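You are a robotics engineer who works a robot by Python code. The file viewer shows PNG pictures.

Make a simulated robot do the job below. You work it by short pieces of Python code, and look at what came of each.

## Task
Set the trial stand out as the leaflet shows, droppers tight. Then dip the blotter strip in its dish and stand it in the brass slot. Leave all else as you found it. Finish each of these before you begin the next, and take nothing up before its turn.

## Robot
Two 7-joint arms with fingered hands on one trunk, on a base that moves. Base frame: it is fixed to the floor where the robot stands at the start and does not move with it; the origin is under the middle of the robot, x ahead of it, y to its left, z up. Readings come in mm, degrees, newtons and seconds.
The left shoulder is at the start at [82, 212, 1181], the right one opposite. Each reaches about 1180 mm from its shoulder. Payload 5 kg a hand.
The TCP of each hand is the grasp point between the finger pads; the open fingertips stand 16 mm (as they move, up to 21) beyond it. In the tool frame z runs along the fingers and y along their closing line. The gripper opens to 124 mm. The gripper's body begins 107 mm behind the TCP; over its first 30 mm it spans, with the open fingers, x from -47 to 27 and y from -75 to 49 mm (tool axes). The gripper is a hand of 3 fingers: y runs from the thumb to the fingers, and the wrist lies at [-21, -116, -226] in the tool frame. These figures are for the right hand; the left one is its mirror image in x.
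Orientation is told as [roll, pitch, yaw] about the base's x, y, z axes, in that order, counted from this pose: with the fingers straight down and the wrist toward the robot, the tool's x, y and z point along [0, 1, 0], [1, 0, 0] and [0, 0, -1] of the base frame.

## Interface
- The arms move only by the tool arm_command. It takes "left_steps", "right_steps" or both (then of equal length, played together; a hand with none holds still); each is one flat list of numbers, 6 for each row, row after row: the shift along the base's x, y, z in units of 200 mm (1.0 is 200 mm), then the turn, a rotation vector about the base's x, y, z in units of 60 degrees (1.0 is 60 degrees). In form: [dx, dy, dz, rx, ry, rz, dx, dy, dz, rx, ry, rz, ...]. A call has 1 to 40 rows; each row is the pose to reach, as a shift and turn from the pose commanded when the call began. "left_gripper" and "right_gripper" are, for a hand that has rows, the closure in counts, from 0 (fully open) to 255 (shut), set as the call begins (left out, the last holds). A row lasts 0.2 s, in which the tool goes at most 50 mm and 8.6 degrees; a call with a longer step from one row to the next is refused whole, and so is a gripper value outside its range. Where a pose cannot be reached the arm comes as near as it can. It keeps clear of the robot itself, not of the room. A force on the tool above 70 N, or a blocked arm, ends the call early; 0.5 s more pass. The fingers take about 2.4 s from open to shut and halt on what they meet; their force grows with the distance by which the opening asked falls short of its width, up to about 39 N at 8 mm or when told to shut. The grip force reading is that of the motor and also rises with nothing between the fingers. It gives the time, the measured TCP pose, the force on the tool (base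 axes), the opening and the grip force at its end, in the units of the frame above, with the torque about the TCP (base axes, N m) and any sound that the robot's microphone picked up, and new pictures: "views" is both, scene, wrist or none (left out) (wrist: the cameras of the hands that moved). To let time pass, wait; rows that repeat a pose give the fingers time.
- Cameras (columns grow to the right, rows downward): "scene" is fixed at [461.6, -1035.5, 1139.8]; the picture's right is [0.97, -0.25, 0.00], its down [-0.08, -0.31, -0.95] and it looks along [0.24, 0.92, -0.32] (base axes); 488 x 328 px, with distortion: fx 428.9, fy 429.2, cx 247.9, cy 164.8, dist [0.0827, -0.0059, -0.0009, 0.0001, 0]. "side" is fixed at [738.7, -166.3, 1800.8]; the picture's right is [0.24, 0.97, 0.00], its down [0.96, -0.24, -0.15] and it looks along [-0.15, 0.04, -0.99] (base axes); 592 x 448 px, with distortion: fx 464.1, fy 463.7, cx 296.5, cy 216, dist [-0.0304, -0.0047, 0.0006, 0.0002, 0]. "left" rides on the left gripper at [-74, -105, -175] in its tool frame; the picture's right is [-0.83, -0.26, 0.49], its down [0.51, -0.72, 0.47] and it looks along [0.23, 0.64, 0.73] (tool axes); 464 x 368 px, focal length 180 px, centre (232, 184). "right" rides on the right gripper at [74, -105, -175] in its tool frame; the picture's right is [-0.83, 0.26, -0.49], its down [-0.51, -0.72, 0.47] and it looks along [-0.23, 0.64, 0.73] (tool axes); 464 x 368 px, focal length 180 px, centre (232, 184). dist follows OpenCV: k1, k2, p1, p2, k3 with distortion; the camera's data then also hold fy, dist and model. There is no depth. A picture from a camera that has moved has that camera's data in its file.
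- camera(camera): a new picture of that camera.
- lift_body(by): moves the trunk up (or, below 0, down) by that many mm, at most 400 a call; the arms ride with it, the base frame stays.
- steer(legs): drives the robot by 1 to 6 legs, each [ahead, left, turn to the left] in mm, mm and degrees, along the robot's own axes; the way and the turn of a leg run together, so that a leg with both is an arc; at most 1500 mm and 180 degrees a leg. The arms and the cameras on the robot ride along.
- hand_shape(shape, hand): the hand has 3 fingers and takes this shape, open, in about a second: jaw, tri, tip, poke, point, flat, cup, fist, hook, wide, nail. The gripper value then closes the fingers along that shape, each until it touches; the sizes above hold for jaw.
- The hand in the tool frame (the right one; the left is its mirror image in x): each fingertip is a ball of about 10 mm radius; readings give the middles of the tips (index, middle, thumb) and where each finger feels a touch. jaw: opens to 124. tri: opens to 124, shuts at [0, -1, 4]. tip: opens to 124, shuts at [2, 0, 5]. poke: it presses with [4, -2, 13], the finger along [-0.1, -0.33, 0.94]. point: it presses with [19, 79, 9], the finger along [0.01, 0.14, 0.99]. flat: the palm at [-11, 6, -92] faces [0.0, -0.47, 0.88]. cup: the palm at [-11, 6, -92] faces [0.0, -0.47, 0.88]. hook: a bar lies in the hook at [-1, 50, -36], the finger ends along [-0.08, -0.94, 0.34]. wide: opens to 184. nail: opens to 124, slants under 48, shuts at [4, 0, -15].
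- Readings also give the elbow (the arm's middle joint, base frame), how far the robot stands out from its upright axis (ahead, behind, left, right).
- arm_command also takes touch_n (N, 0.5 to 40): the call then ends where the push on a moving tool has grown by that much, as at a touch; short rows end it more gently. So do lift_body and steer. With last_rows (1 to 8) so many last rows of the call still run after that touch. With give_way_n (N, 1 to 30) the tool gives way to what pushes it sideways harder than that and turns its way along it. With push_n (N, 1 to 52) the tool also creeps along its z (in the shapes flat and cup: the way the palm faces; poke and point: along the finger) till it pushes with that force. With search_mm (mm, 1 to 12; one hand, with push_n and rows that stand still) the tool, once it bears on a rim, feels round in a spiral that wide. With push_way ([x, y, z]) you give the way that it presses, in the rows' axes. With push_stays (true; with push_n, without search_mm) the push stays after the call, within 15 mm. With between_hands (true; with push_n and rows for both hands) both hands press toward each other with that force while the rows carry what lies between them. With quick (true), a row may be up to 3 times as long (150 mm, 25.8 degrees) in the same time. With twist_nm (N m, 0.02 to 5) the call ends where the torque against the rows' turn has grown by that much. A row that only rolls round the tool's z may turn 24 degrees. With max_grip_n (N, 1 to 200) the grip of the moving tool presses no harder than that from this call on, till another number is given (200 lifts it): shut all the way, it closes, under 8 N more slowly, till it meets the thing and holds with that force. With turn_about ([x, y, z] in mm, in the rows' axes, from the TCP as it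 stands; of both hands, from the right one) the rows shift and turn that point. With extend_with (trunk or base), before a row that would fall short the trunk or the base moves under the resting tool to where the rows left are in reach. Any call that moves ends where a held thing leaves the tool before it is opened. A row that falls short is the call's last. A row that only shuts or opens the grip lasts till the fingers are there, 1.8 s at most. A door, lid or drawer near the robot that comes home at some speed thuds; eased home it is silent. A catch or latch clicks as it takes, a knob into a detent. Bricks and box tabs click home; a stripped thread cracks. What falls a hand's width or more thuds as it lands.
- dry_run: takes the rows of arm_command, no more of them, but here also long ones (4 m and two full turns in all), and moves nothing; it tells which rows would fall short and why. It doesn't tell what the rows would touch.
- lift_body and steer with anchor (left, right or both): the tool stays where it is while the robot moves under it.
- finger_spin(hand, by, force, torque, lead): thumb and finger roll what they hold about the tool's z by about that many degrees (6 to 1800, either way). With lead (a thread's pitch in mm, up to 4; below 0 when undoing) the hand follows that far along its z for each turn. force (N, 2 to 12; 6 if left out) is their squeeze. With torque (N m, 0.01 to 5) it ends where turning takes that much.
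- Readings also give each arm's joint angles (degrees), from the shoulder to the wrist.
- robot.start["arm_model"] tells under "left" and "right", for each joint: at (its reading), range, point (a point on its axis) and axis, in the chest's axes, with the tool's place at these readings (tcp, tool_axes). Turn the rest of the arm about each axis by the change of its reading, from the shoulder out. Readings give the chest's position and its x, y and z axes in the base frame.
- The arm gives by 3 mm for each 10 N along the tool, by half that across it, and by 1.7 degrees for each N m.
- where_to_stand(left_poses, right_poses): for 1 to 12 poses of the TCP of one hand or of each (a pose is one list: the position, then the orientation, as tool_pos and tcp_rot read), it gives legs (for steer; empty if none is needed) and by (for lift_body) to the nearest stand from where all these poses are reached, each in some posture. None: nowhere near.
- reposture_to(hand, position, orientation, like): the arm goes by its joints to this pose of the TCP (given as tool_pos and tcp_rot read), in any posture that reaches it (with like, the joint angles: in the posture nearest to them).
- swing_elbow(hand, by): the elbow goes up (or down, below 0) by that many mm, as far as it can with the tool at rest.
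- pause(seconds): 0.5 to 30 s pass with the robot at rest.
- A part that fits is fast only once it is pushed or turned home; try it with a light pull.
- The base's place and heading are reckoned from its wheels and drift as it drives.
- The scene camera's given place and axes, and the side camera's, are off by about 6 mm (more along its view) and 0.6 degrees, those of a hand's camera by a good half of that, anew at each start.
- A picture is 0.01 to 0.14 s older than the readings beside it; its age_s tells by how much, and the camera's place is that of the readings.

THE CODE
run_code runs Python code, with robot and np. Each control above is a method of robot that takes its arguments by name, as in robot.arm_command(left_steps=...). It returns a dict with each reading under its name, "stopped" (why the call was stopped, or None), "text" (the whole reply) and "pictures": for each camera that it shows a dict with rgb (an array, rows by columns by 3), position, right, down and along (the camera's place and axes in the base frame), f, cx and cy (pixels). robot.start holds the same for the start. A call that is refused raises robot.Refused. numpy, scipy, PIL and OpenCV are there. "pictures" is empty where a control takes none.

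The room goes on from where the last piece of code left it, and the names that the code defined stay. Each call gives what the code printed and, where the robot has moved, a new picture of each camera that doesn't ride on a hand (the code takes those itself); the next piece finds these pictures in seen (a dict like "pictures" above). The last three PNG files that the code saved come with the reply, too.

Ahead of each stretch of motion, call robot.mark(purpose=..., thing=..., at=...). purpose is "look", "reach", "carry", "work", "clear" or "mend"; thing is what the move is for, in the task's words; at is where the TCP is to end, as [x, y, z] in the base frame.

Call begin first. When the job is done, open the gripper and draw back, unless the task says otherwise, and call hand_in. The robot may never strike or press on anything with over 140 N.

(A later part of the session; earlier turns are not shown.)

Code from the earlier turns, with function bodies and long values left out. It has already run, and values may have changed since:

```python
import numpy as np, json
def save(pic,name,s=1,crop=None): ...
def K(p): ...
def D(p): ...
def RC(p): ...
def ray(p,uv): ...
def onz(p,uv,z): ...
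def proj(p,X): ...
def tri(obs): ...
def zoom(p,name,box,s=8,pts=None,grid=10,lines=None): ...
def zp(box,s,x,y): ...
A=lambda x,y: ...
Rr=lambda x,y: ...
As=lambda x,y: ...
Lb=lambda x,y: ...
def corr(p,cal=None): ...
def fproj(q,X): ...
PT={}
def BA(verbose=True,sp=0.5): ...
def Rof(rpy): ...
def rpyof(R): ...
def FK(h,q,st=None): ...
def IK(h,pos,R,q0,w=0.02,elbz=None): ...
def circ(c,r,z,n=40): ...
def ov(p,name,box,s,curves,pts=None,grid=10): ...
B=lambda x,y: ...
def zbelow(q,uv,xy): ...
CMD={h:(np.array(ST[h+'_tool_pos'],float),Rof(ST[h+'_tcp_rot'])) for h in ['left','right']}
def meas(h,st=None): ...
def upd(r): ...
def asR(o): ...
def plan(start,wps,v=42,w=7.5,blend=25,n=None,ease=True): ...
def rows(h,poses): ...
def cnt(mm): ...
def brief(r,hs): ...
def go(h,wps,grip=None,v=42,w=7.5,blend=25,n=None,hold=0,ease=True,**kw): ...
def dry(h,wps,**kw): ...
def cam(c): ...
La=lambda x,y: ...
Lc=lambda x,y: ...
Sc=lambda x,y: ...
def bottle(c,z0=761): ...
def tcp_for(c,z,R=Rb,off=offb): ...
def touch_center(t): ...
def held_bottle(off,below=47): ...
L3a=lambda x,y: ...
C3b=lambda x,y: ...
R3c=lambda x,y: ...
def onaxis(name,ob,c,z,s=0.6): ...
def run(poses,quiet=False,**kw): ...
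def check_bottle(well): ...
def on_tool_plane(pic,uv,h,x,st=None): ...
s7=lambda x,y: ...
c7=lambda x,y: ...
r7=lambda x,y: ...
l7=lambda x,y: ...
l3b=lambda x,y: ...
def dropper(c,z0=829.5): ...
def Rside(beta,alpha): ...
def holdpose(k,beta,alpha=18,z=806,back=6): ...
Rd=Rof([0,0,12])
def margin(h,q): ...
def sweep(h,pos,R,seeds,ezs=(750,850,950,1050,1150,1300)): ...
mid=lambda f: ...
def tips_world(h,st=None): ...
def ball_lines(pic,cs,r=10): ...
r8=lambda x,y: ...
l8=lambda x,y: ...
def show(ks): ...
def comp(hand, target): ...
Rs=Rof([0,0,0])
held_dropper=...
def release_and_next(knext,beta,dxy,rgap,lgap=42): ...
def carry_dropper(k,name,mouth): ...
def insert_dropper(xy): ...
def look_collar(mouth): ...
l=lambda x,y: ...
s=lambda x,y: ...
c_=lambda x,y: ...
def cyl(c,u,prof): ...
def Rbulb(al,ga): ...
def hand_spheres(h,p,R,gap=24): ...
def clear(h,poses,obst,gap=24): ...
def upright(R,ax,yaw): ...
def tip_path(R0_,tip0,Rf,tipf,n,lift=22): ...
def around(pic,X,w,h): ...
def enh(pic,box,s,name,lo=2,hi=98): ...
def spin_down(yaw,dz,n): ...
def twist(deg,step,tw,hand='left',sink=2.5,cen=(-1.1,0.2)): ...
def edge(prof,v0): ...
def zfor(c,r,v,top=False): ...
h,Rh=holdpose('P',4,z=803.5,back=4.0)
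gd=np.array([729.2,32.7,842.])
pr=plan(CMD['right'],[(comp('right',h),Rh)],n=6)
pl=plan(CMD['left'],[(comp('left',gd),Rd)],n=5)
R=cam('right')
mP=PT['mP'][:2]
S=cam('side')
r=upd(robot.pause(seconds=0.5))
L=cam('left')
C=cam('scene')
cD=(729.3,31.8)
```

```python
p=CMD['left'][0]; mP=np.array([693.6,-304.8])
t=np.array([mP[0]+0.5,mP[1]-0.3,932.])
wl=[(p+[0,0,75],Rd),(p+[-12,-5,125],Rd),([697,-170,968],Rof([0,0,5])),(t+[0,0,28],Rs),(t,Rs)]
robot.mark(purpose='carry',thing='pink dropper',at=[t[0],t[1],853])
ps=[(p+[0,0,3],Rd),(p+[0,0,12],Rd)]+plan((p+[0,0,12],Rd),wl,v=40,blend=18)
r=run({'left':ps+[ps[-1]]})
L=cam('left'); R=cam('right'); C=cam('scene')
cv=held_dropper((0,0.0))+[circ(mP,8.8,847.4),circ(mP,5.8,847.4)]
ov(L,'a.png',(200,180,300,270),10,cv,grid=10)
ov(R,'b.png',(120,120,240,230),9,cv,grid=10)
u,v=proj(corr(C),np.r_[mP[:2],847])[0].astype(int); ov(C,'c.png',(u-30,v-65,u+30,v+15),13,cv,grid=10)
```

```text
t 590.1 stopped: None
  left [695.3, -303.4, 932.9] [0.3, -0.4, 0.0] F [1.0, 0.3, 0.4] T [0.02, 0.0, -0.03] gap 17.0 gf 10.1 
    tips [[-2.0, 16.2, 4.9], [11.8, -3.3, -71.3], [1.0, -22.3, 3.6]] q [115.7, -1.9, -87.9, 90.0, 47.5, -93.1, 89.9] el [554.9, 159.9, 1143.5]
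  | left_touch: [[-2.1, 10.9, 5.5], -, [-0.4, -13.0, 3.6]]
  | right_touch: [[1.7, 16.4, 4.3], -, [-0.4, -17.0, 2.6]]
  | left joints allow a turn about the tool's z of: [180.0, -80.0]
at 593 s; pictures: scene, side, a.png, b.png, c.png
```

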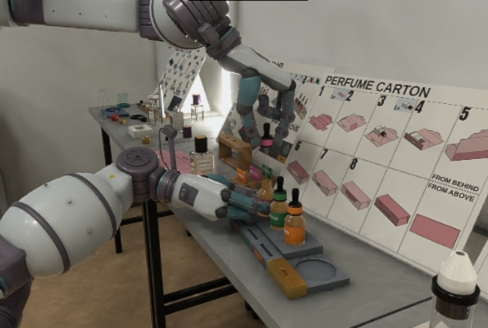

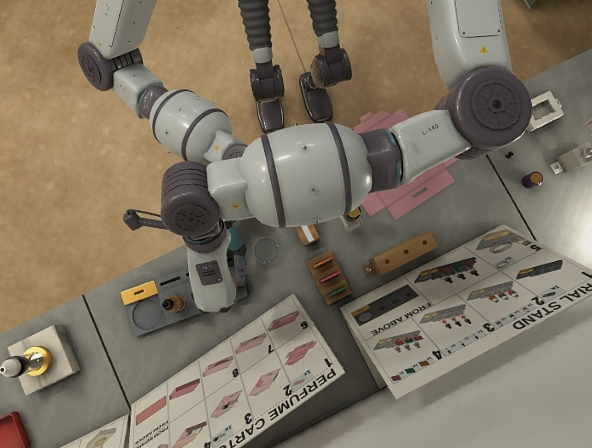

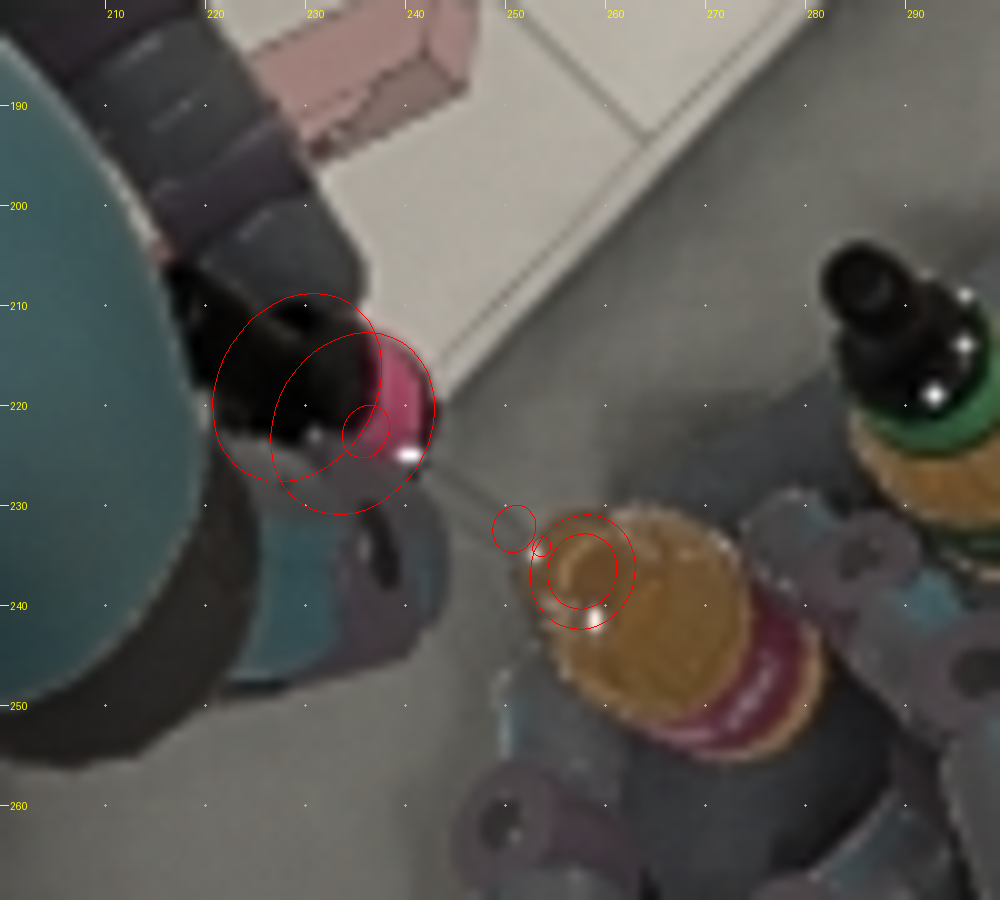

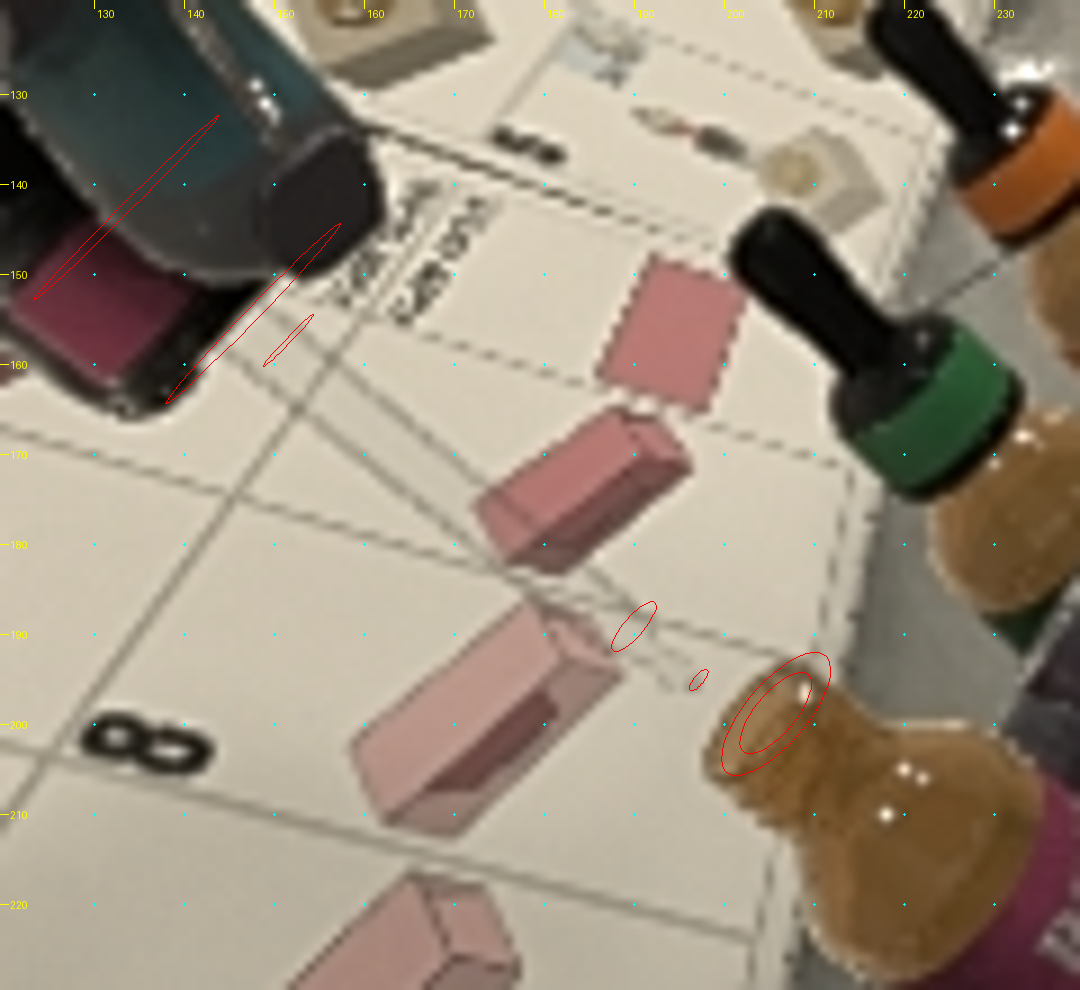

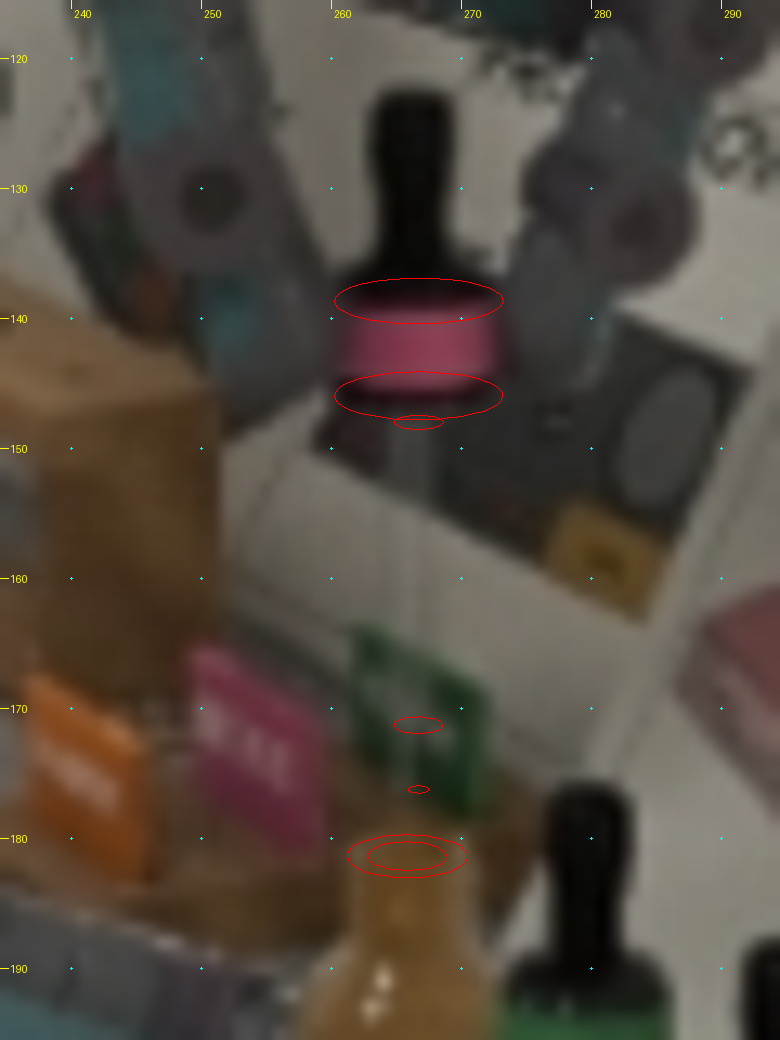

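```python
def avg(c,n=6):
    ps=[cam(c) for _ in range(n)]; p=dict(ps[-1]); p['rgb']=np.mean([np.asarray(x['rgb']).astype(float) for x in ps],0); return p
def stretch(p,box,lo=2,hi=98):
    x0,y0,x1,y1=box; a=np.asarray(p['rgb']).astype(float); s=a[y0:y1,x0:x1]; l,h_=np.percentile(s,[lo,hi]); q=dict(p); q['rgb']=np.clip((a-l)/(h_-l)*255,0,255); return q
L=avg('left'); R=avg('right'); C=avg('scene')
b=(235,218,275,252); zoom(stretch(L,b),'a.png',b,24,grid=5)
b=(180,180,220,215); zoom(stretch(R,b),'b.png',b,24,grid=5)
b=(250,145,282,192); zoom(stretch(C,b),'c.png',b,22,grid=5)
```

```text
at 610 s; pictures: a.png, b.png, c.png
```

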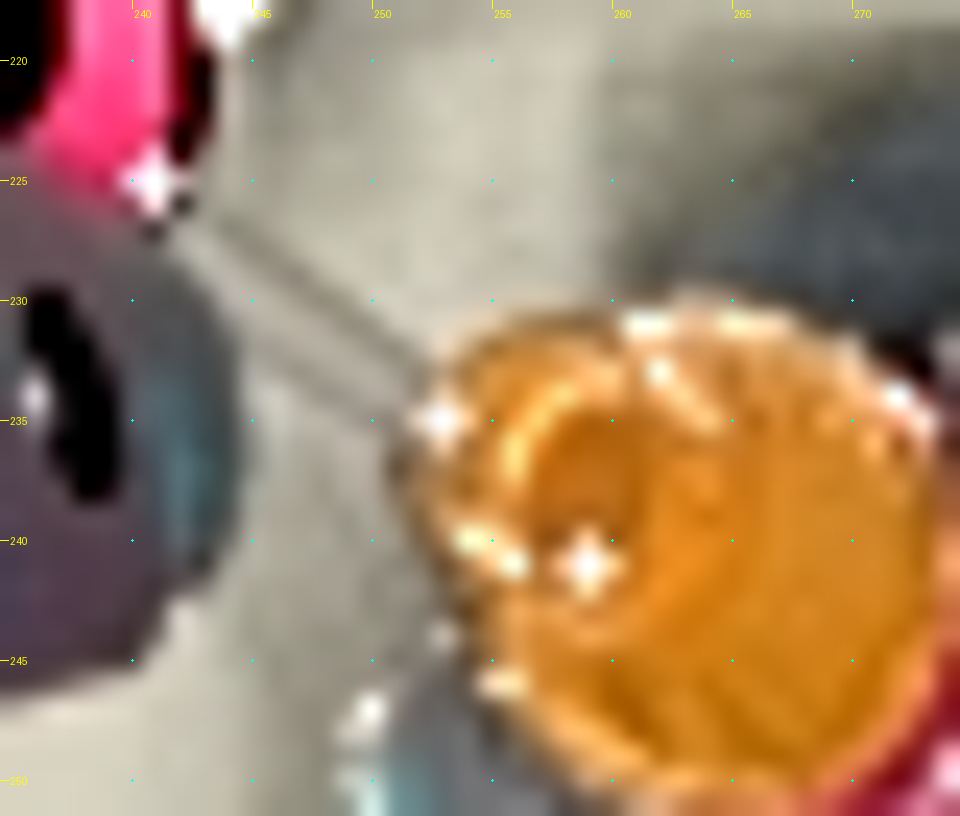

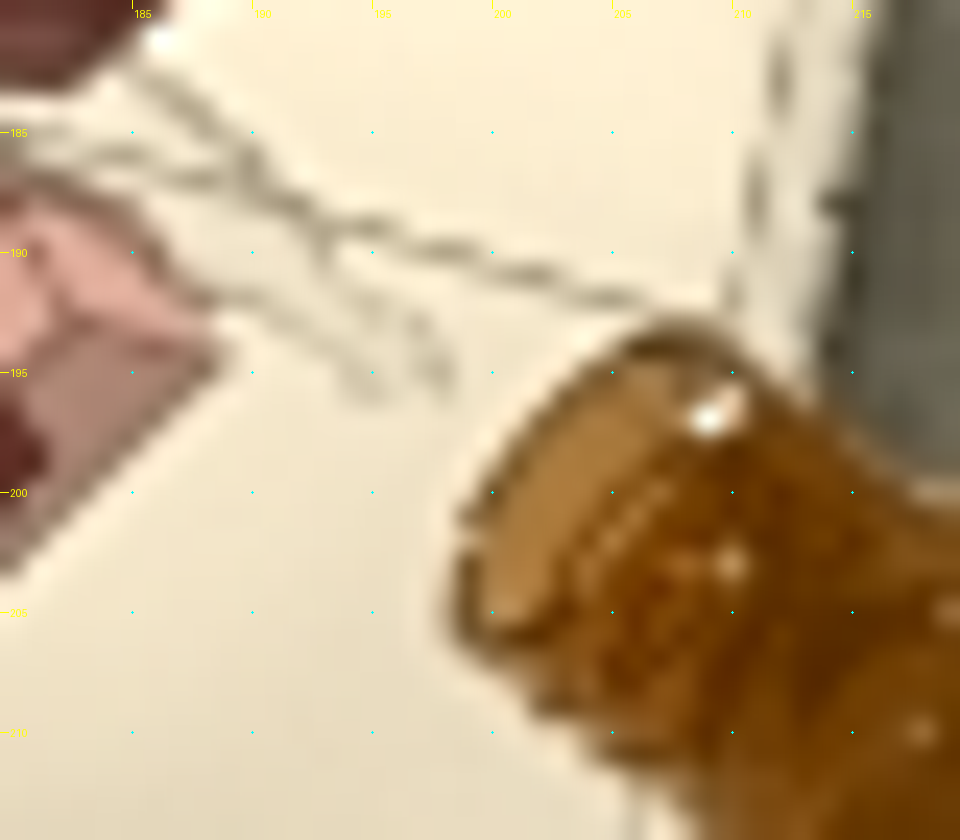

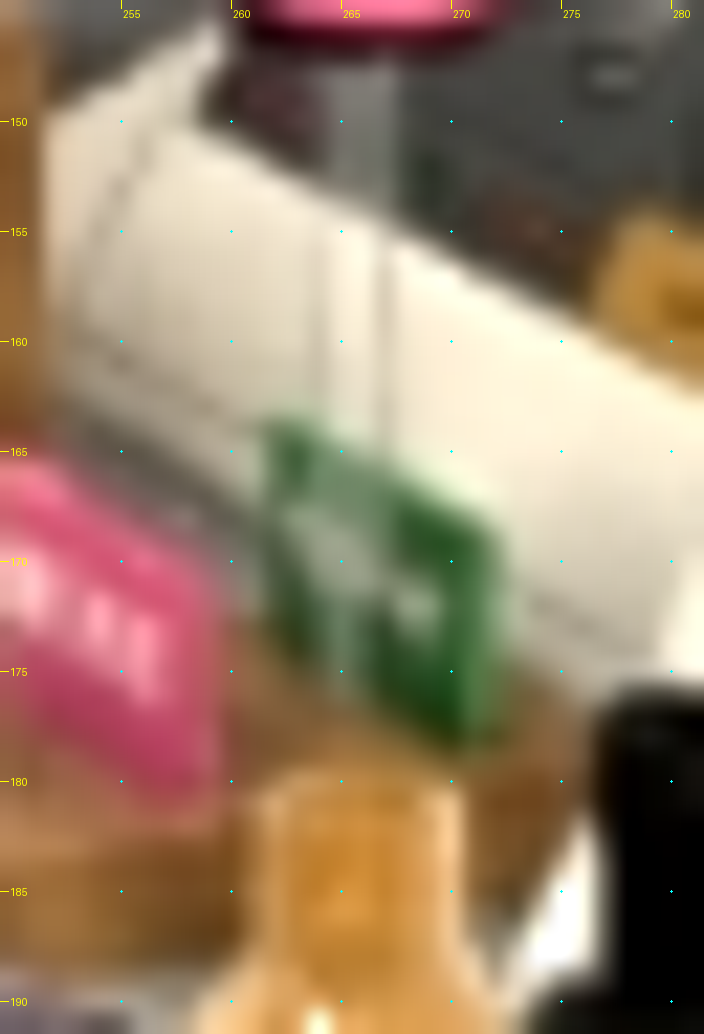

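```python
cR,cC,cL=corr(R),corr(C),corr(L)
tipX,e=tri([(cR,(196.5,195.7)),(cC,(265.3,176.0))]); print('tip',tipX.round(1),e,proj(cL,tipX).round(1))
mX,e=tri([(cR,(204.2,199.8)),(cC,(265.7,181.2))]); print('mouth',mX.round(1),e,proj(cL,mX).round(1))
cX,e=tri([(cR,(145.0,154.8)),(cC,(266.2,146.0))]); print('collar bottom',cX.round(1),e,proj(cL,cX).round(1))
print(meas('left')[0],CMD['left'][0])
print(onz(cL,(257.0,236.3),847.4), onz(corr(S),(225.3,283.7),847.4))
```

```text
tip [ 693.9 -300.9  857.4] [0.6, 0.6] [[252.8 235.7]]
mouth [ 694.1 -303.   847.5] [0.6, 0.6] [[256.6 236.7]]
collar bottom [ 695.2 -301.1  917.2] [1.0, 1.0] [[233.2 222.4]]
[ 695.3 -303.4  932.9] [ 694.1 -305.1  932. ]
[ 694.50293308 -303.82238688  847.4       ] [ 693.78652002 -303.96630246  847.4       ]
at 610 s; pictures: none, as the robot has not moved
```

```python
xy=[694.0,-306.2]
ps=[(np.array([xy[0],xy[1],z]),Rs) for z in (930,926,921,916,911,905,898,890,882,874,869,867)]
r=run({'left':ps},touch_n=2)
L=cam('left'); R=avg('right',3); C=avg('scene',3)
mP=np.array([694.1,-304.3])
cv=[circ(mP,8.8,847.4),circ(mP,12,852)]
ov(R,'b.png',(160,160,240,230),13,cv,grid=10)
u,v=proj(corr(C),np.r_[mP[:2],847])[0].astype(int); ov(C,'c.png',(u-20,v-30,u+20,v+20),20,cv,grid=5)
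```

```text
t 617.1 stopped: None
  left [695.3, -303.5, 868.5] [0.3, -0.4, 0.1] F [0.3, 0.1, 0.4] T [0.01, -0.02, -0.01] gap 16.2 gf 9.5 
    tips [[-2.2, 17.1, 5.4], [11.8, -3.3, -71.3], [-0.1, -20.8, 4.0]] q [112.0, -2.1, -91.7, 88.7, 43.9, -89.6, 91.7] el [550.4, 154.4, 1111.0]
  | left_touch: [[-2.0, 10.6, 5.8], -, [-1.0, -13.3, 3.1]]
  | right_touch: [[2.0, 16.1, 4.9], -, [0.1, -16.8, 2.0]]
  | left joints allow a turn about the tool's z of: [180.0, -80.0]
at 623 s; pictures: scene, side, b.png, c.png
```

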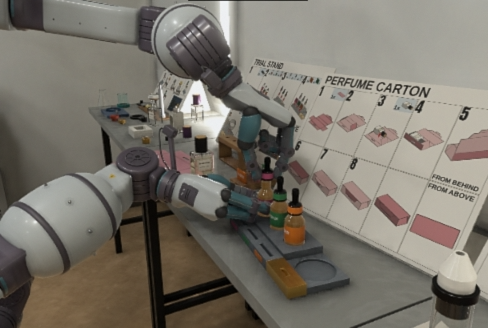

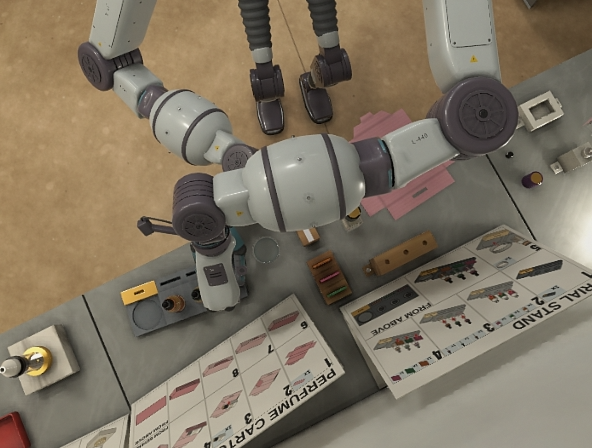

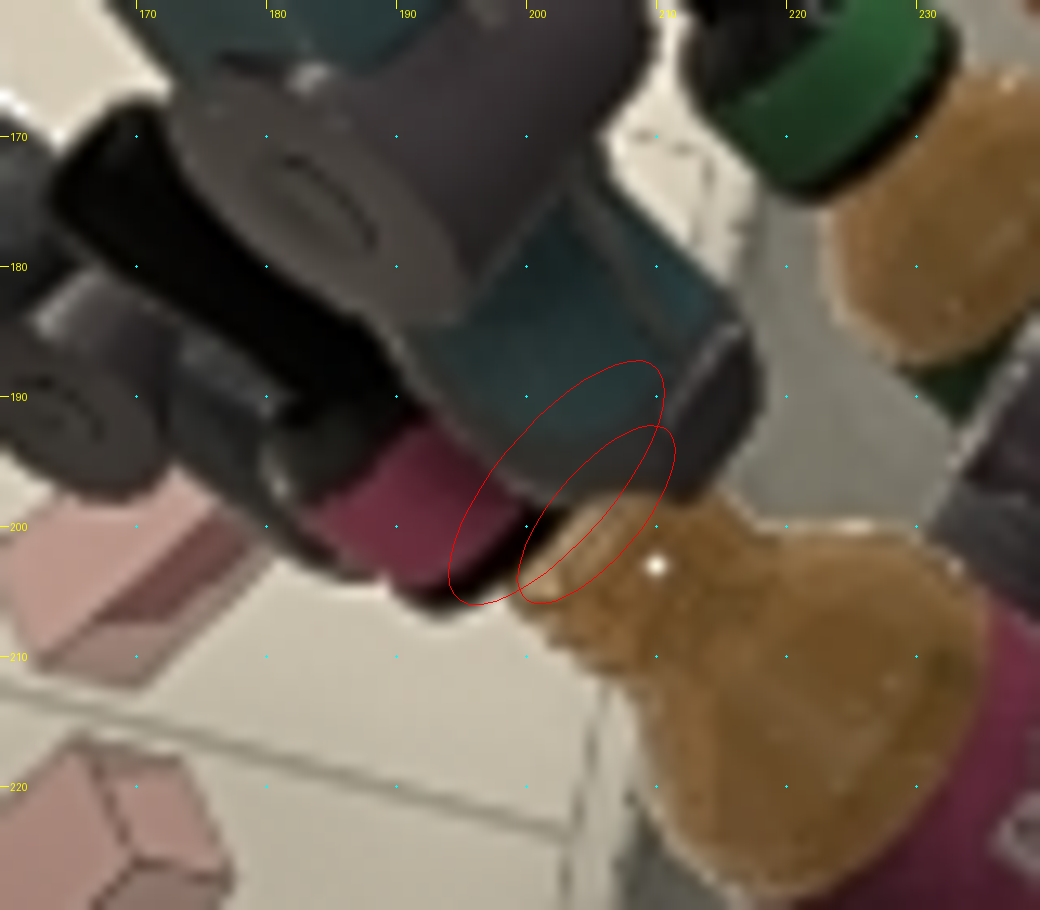

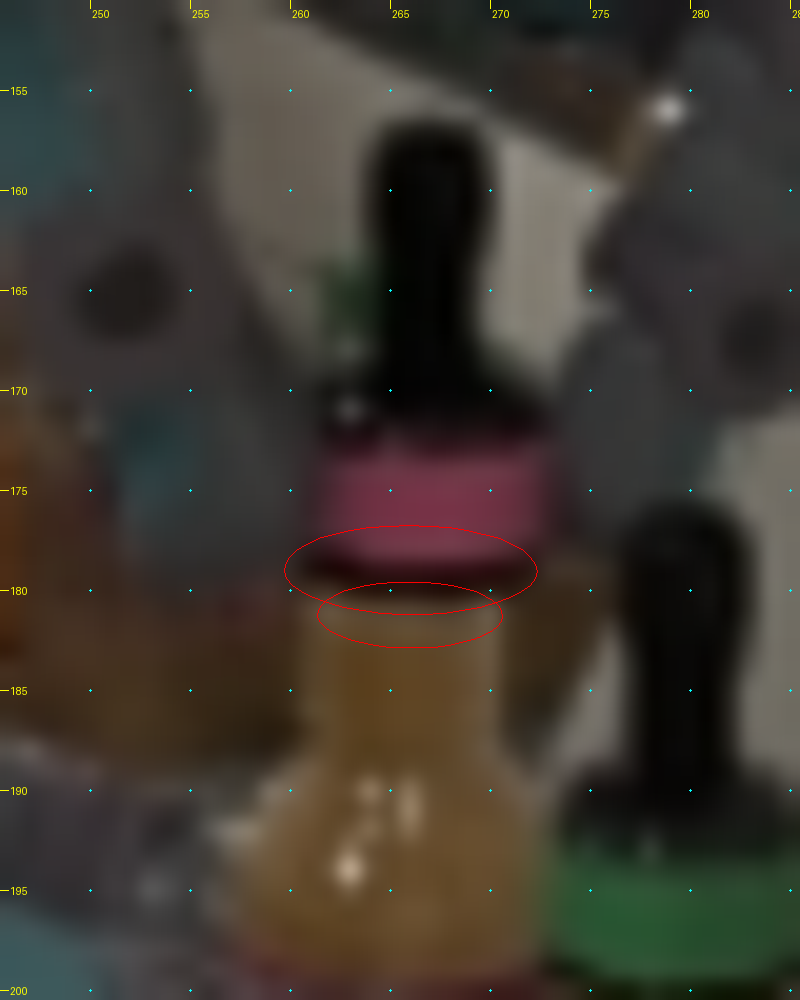

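```python
p=CMD['left'][0]
r=run({'left':[(p+[-1.7,-1.5,-0.5],Rs),(p+[-1.7,-1.5,-1.5],Rs)]})
R=avg('right',3); C=avg('scene',3)
ov(R,'b.png',(160,160,240,230),13,cv,grid=10)
u,v=proj(corr(C),np.r_[mP[:2],847])[0].astype(int); ov(C,'c.png',(u-20,v-30,u+20,v+20),20,cv,grid=5)
```

```text
t 627.7 stopped: None
  left [695.1, -305.6, 866.8] [0.3, -0.4, 0.1] F [-0.6, 0.4, 0.1] T [0.04, 0.02, -0.01] gap 16.2 gf 9.9 
    tips [[-2.2, 17.1, 5.4], [11.8, -3.3, -71.3], [-0.1, -20.8, 4.0]] q [111.9, -2.4, -91.8, 88.6, 43.8, -89.7, 91.8] el [549.9, 156.3, 1112.6]
  | left_touch: [[-2.4, 9.5, 4.7], -, [-0.4, -12.7, 2.8]]
  | right_touch: [[1.4, 15.9, 4.7], -, [0.1, -16.6, 1.9]]
  | left joints allow a turn about the tool's z of: [180.0, -80.0]
at 633 s; pictures: scene, side, b.png, c.png
```

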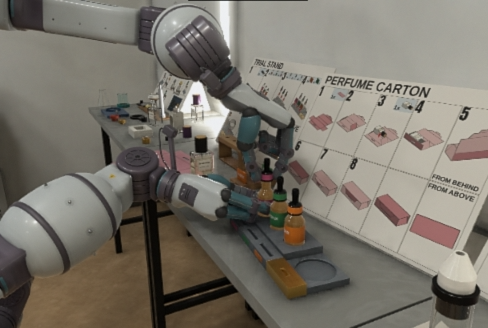

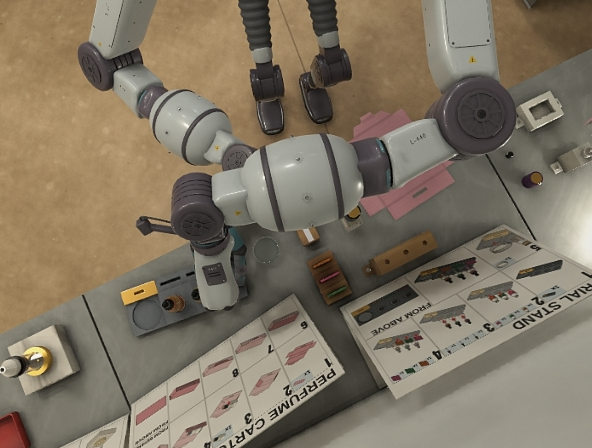

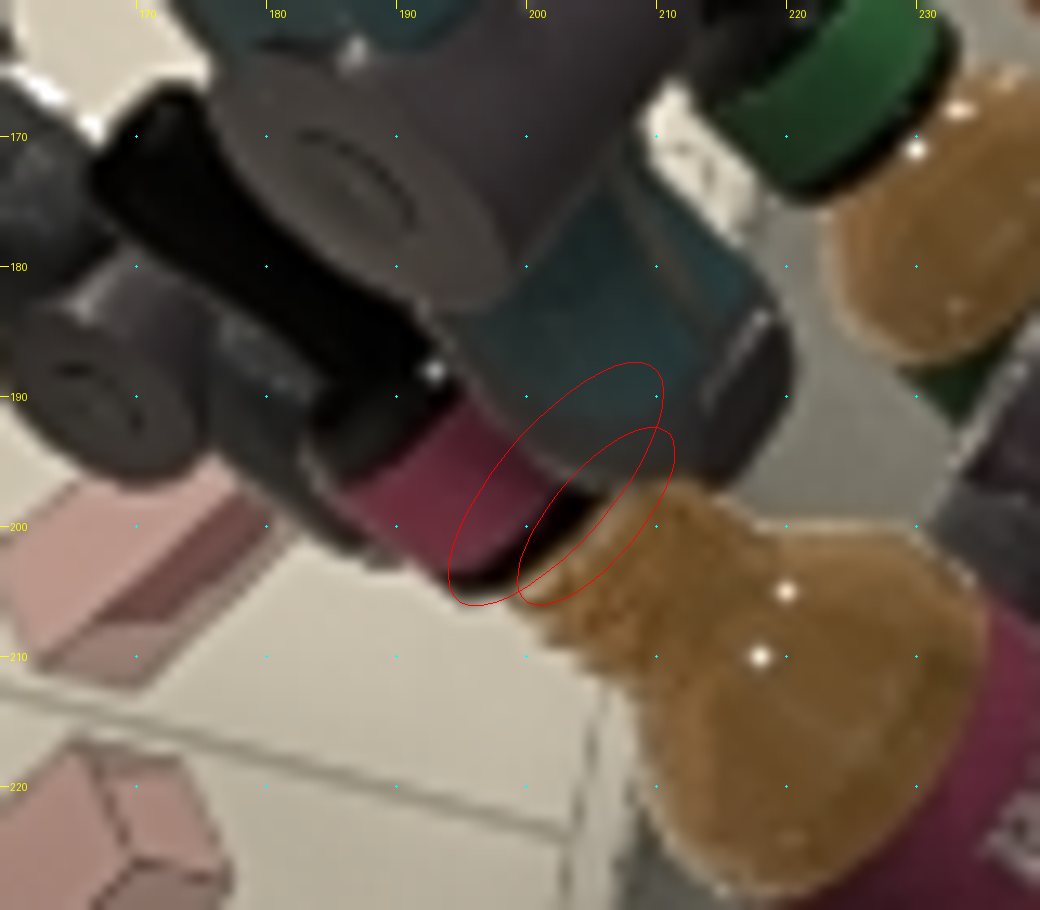

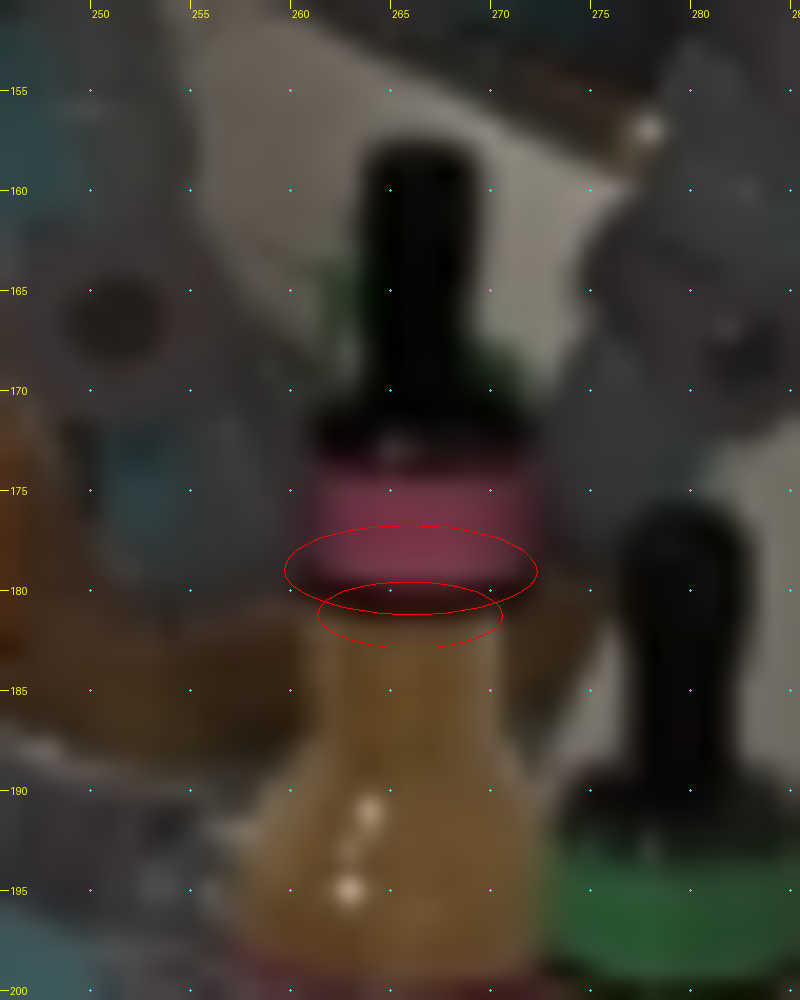

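```python
p=CMD['left'][0]; q0=p+[-0.8,0.3,0]
ps=[(np.array([q0[0],q0[1],z]),Rs) for z in (864,862,860,858,856,854,852,850,848,846.5)]
r=run({'left':ps},touch_n=3)
R=avg('right',3); C=avg('scene',3)
cv=[circ(mP,12,838),circ(mP,12,835)]
ov(R,'b.png',(160,160,240,230),13,cv,grid=10)
u,v=proj(corr(C),np.r_[mP[:2],847])[0].astype(int); ov(C,'c.png',(u-20,v-25,u+20,v+25),20,cv,grid=5)
```

```text
t 638.5 stopped: stopped in row 5 (left hand): the force on the tool changed by as much as was asked; the commanded pose now lies on the row's line, as far along as the tool got
  left [692.7, -306.5, 862.5] [0.3, -0.4, 0.1] F [1.1, 0.3, 0.3] T [-0.01, -0.03, 0.03] gap 17.5 gf 10.5 
    tips [[-3.0, 17.1, 5.6], [11.8, -3.3, -71.3], [-0.7, -21.5, 2.7]] q [111.4, -2.3, -91.9, 88.7, 43.3, -89.8, 91.9] el [550.3, 157.2, 1107.4]
  | left_touch: [[-3.0, 10.8, 5.3], -, [-0.7, -13.4, 3.0]]
  | right_touch: [[1.6, 15.0, 5.2], -, [0.6, -17.4, 2.3]]
  | left joints allow a turn about the tool's z of: [180.0, -80.0]
  | stopped in row 5 (left hand): the force on the tool changed by as much as was asked; the commanded pose now lies on the row's line, as far along as the tool got
at 644 s; pictures: scene, side, b.png, c.png
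```

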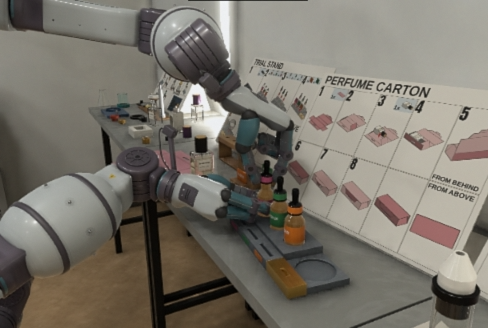

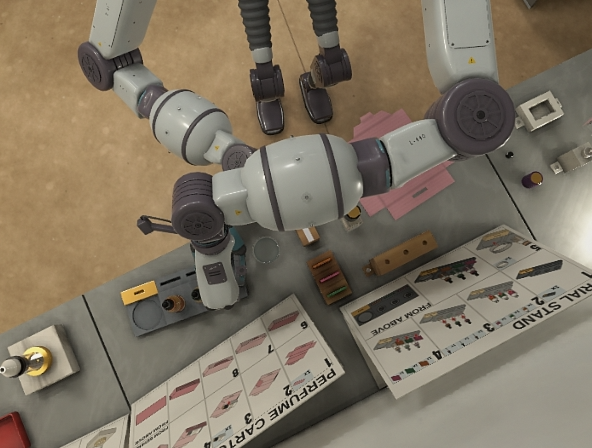

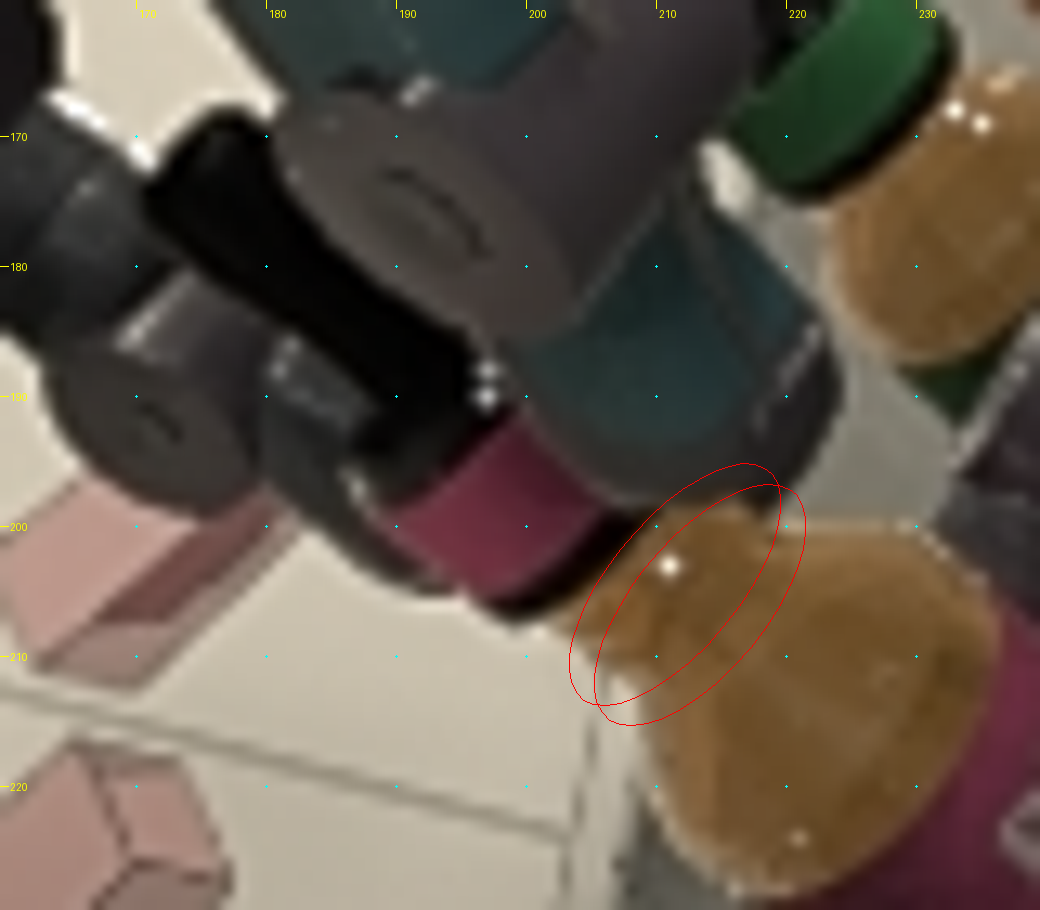

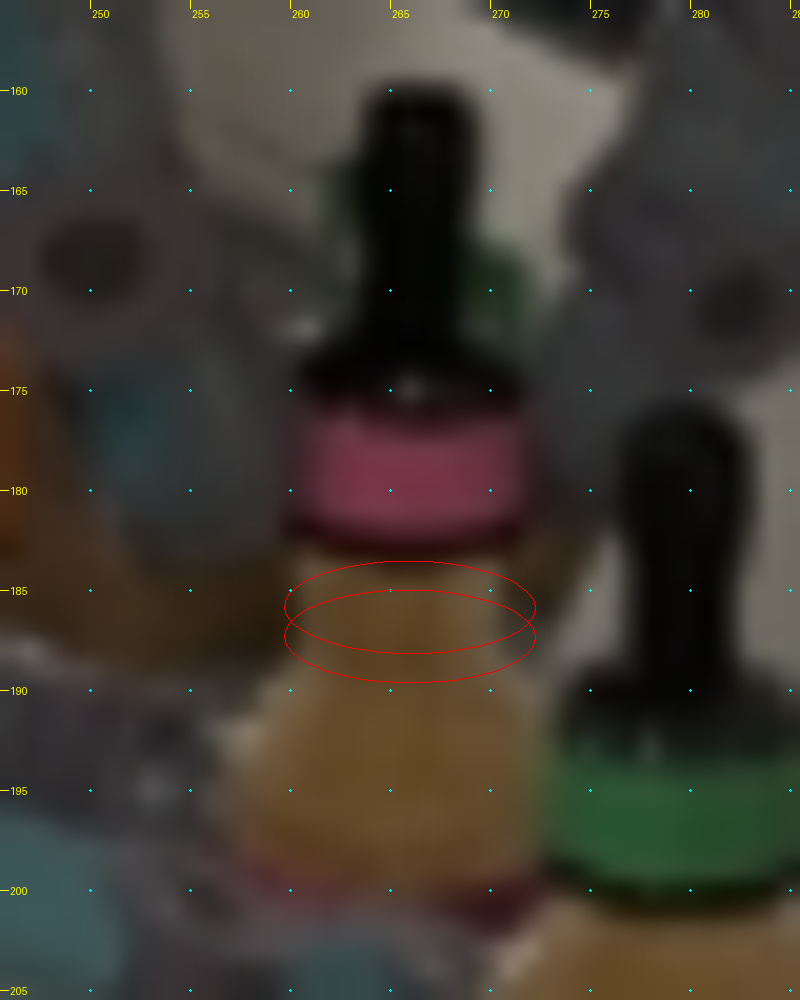

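```python
print(CMD['left'][0])
p=CMD['left'][0]; q0=p+[0.6,2.0,0]
ps=[(np.array([q0[0],q0[1],z]),Rs) for z in (p[2]+0.7,p[2]+0.3,860,858,856,854,852,850,848,846.5)]
r=run({'left':ps},touch_n=3)
R=avg('right',3); C=avg('scene',3)
ov(R,'b.png',(160,160,240,230),13,cv,grid=10)
u,v=proj(corr(C),np.r_[mP[:2],847])[0].astype(int); ov(C,'c.png',(u-20,v-25,u+20,v+25),20,cv,grid=5)
```

```text
[ 691.5 -307.4  862.5]
t 650.2 stopped: stopped in row 9 (left hand): the force on the tool changed by as much as was asked; the commanded pose now lies on the row's line, as far along as the tool got
  left [694.8, -304.0, 852.7] [0.3, -0.4, 0.1] F [0.4, 0.1, 1.2] T [-0.03, -0.08, 0.0] gap 18.2 gf 10.4 
    tips [[-3.3, 18.1, 4.5], [11.8, -3.3, -71.3], [-0.7, -21.5, 2.7]] q [110.6, -2.1, -92.2, 88.6, 42.4, -89.3, 92.0] el [552.5, 158.2, 1099.3]
  | left_touch: [[-4.1, 9.9, 4.8], -, [-1.6, -13.1, 2.2]]
  | right_touch: [[1.9, 15.7, 4.8], -, [-0.4, -17.3, 3.0]]
  | left joints allow a turn about the tool's z of: [180.0, -80.0]
  | stopped in row 9 (left hand): the force on the tool changed by as much as was asked; the commanded pose now lies on the row's line, as far along as the tool got
at 655 s; pictures: scene, side, b.png, c.png
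```

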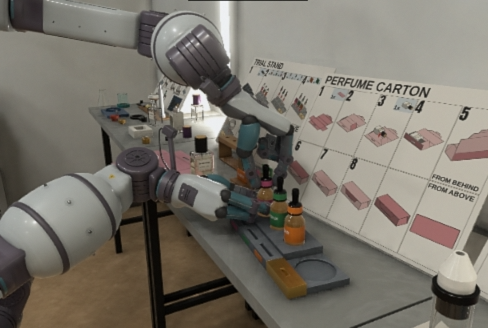

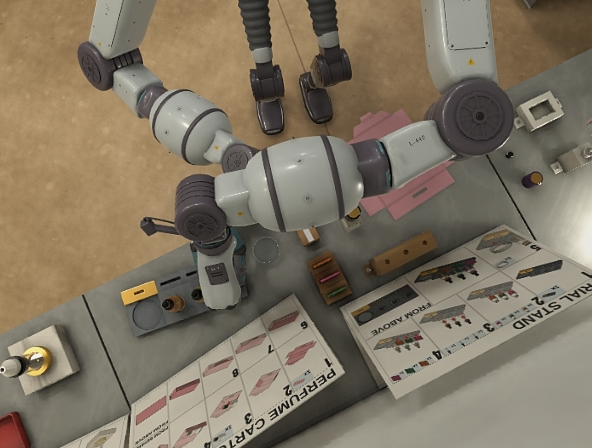

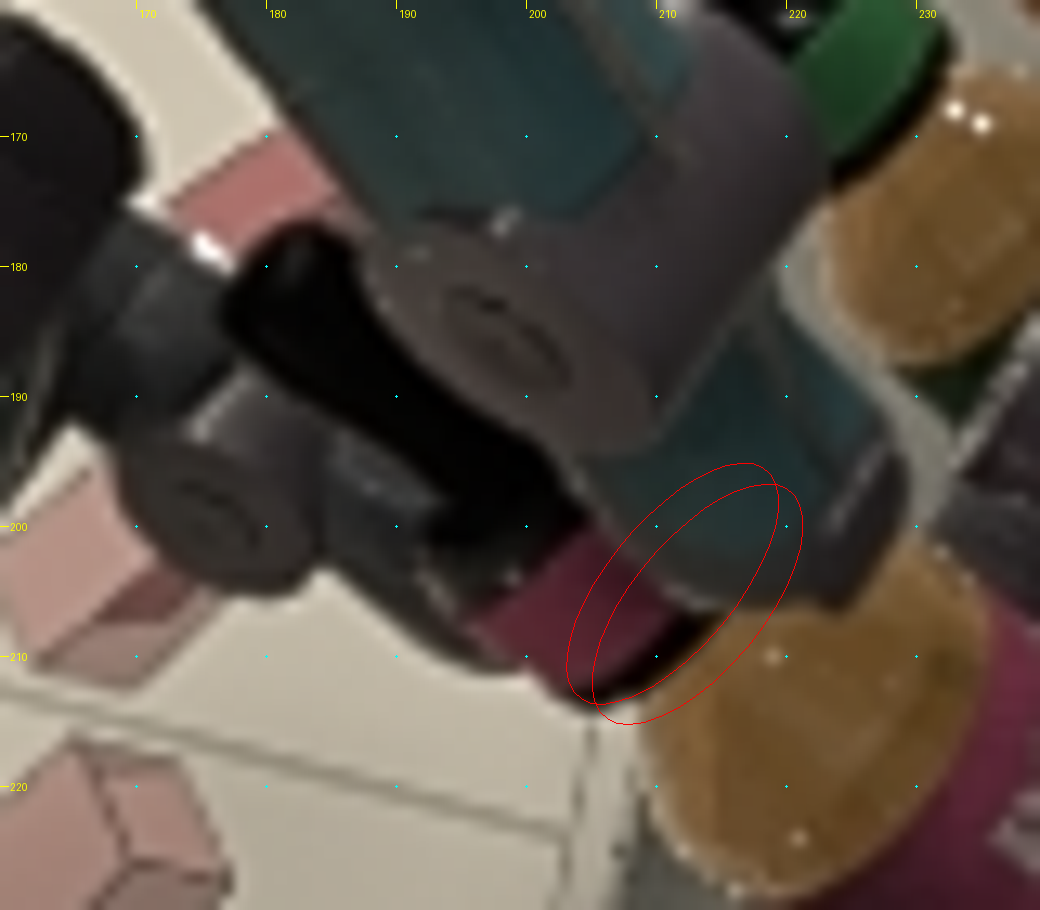

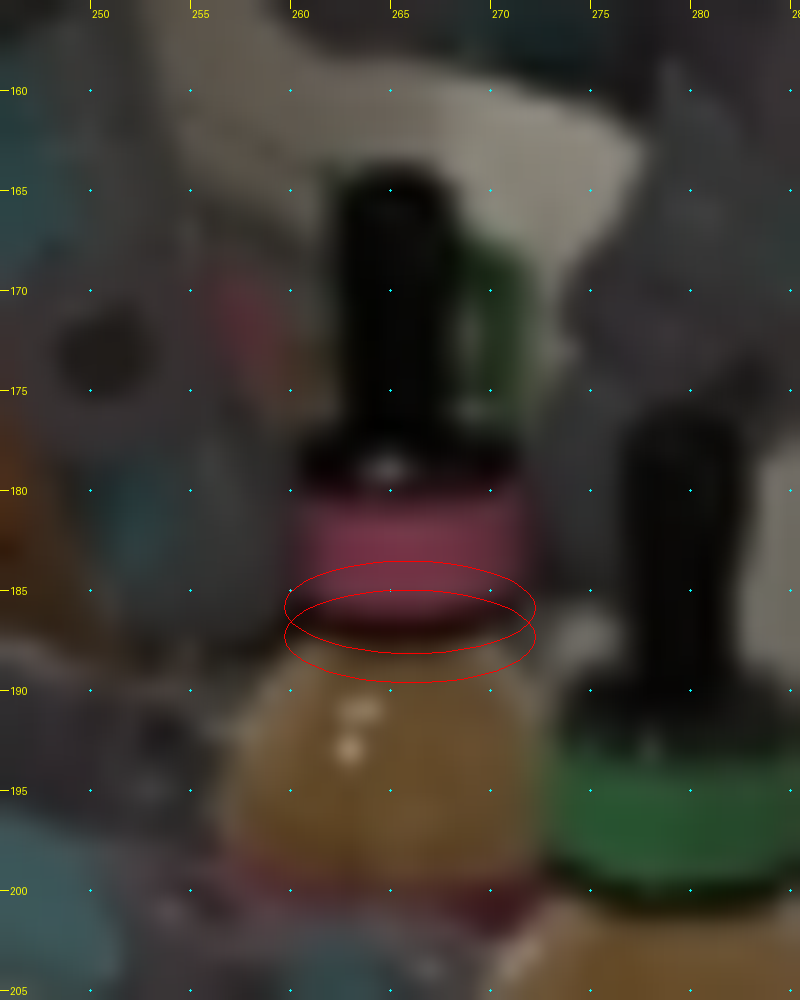

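```python
robot.mark(purpose='work',thing='pink dropper',at=[694.5,-304.3,850])
r=upd(robot.finger_spin(hand='left',by=900,force=9,torque=0.15,lead=2.5)); brief(r,['left','right']); CMD['left']=meas('left')
R=avg('right',3); C=avg('scene',3)
ov(R,'b.png',(160,160,260,240),10,cv,grid=10)
ov(C,'c.png',(u-20,v-25,u+40,v+45),14,cv,grid=5)
```

```text
t 705.9 stopped: None
  left [695.0, -302.9, 847.0] [0.4, -0.1, 0.0] F [-0.5, 0.6, 3.3] T [0.02, 0.0, -0.02] gap 25.0 gf 0.1 
    tips [[-4.2, 21.4, 5.6], [11.3, -2.7, -61.2], [1.2, -25.9, 3.0]] q [110.2, -2.1, -92.3, 88.4, 42.2, -89.2, 91.9] el [549.4, 159.3, 1097.9]
  right [690.7, -305.6, 804.7] [72.1, 0.1, -86.0] F [-1.3, 0.9, -0.2] T [-0.01, -0.03, 0.0] gap 27.4 gf 10.1 
    tips [[2.5, 21.7, 5.0], [-13.2, -3.5, -71.5], [0.9, -26.0, 3.8]] q [30.4, 34.0, -26.3, 122.8, -41.0, -77.7, 151.5] el [110.1, -465.5, 780.2]
  | left_touch: [-, [12.1, 1.7, -31.8], -]
  | right_touch: [[2.2, 14.4, 6.0], -, [1.7, -18.4, 2.8]]
  | fingers rolled: 900.0
  | strokes: 25
at 711 s; pictures: scene, side, b.png, c.png
```

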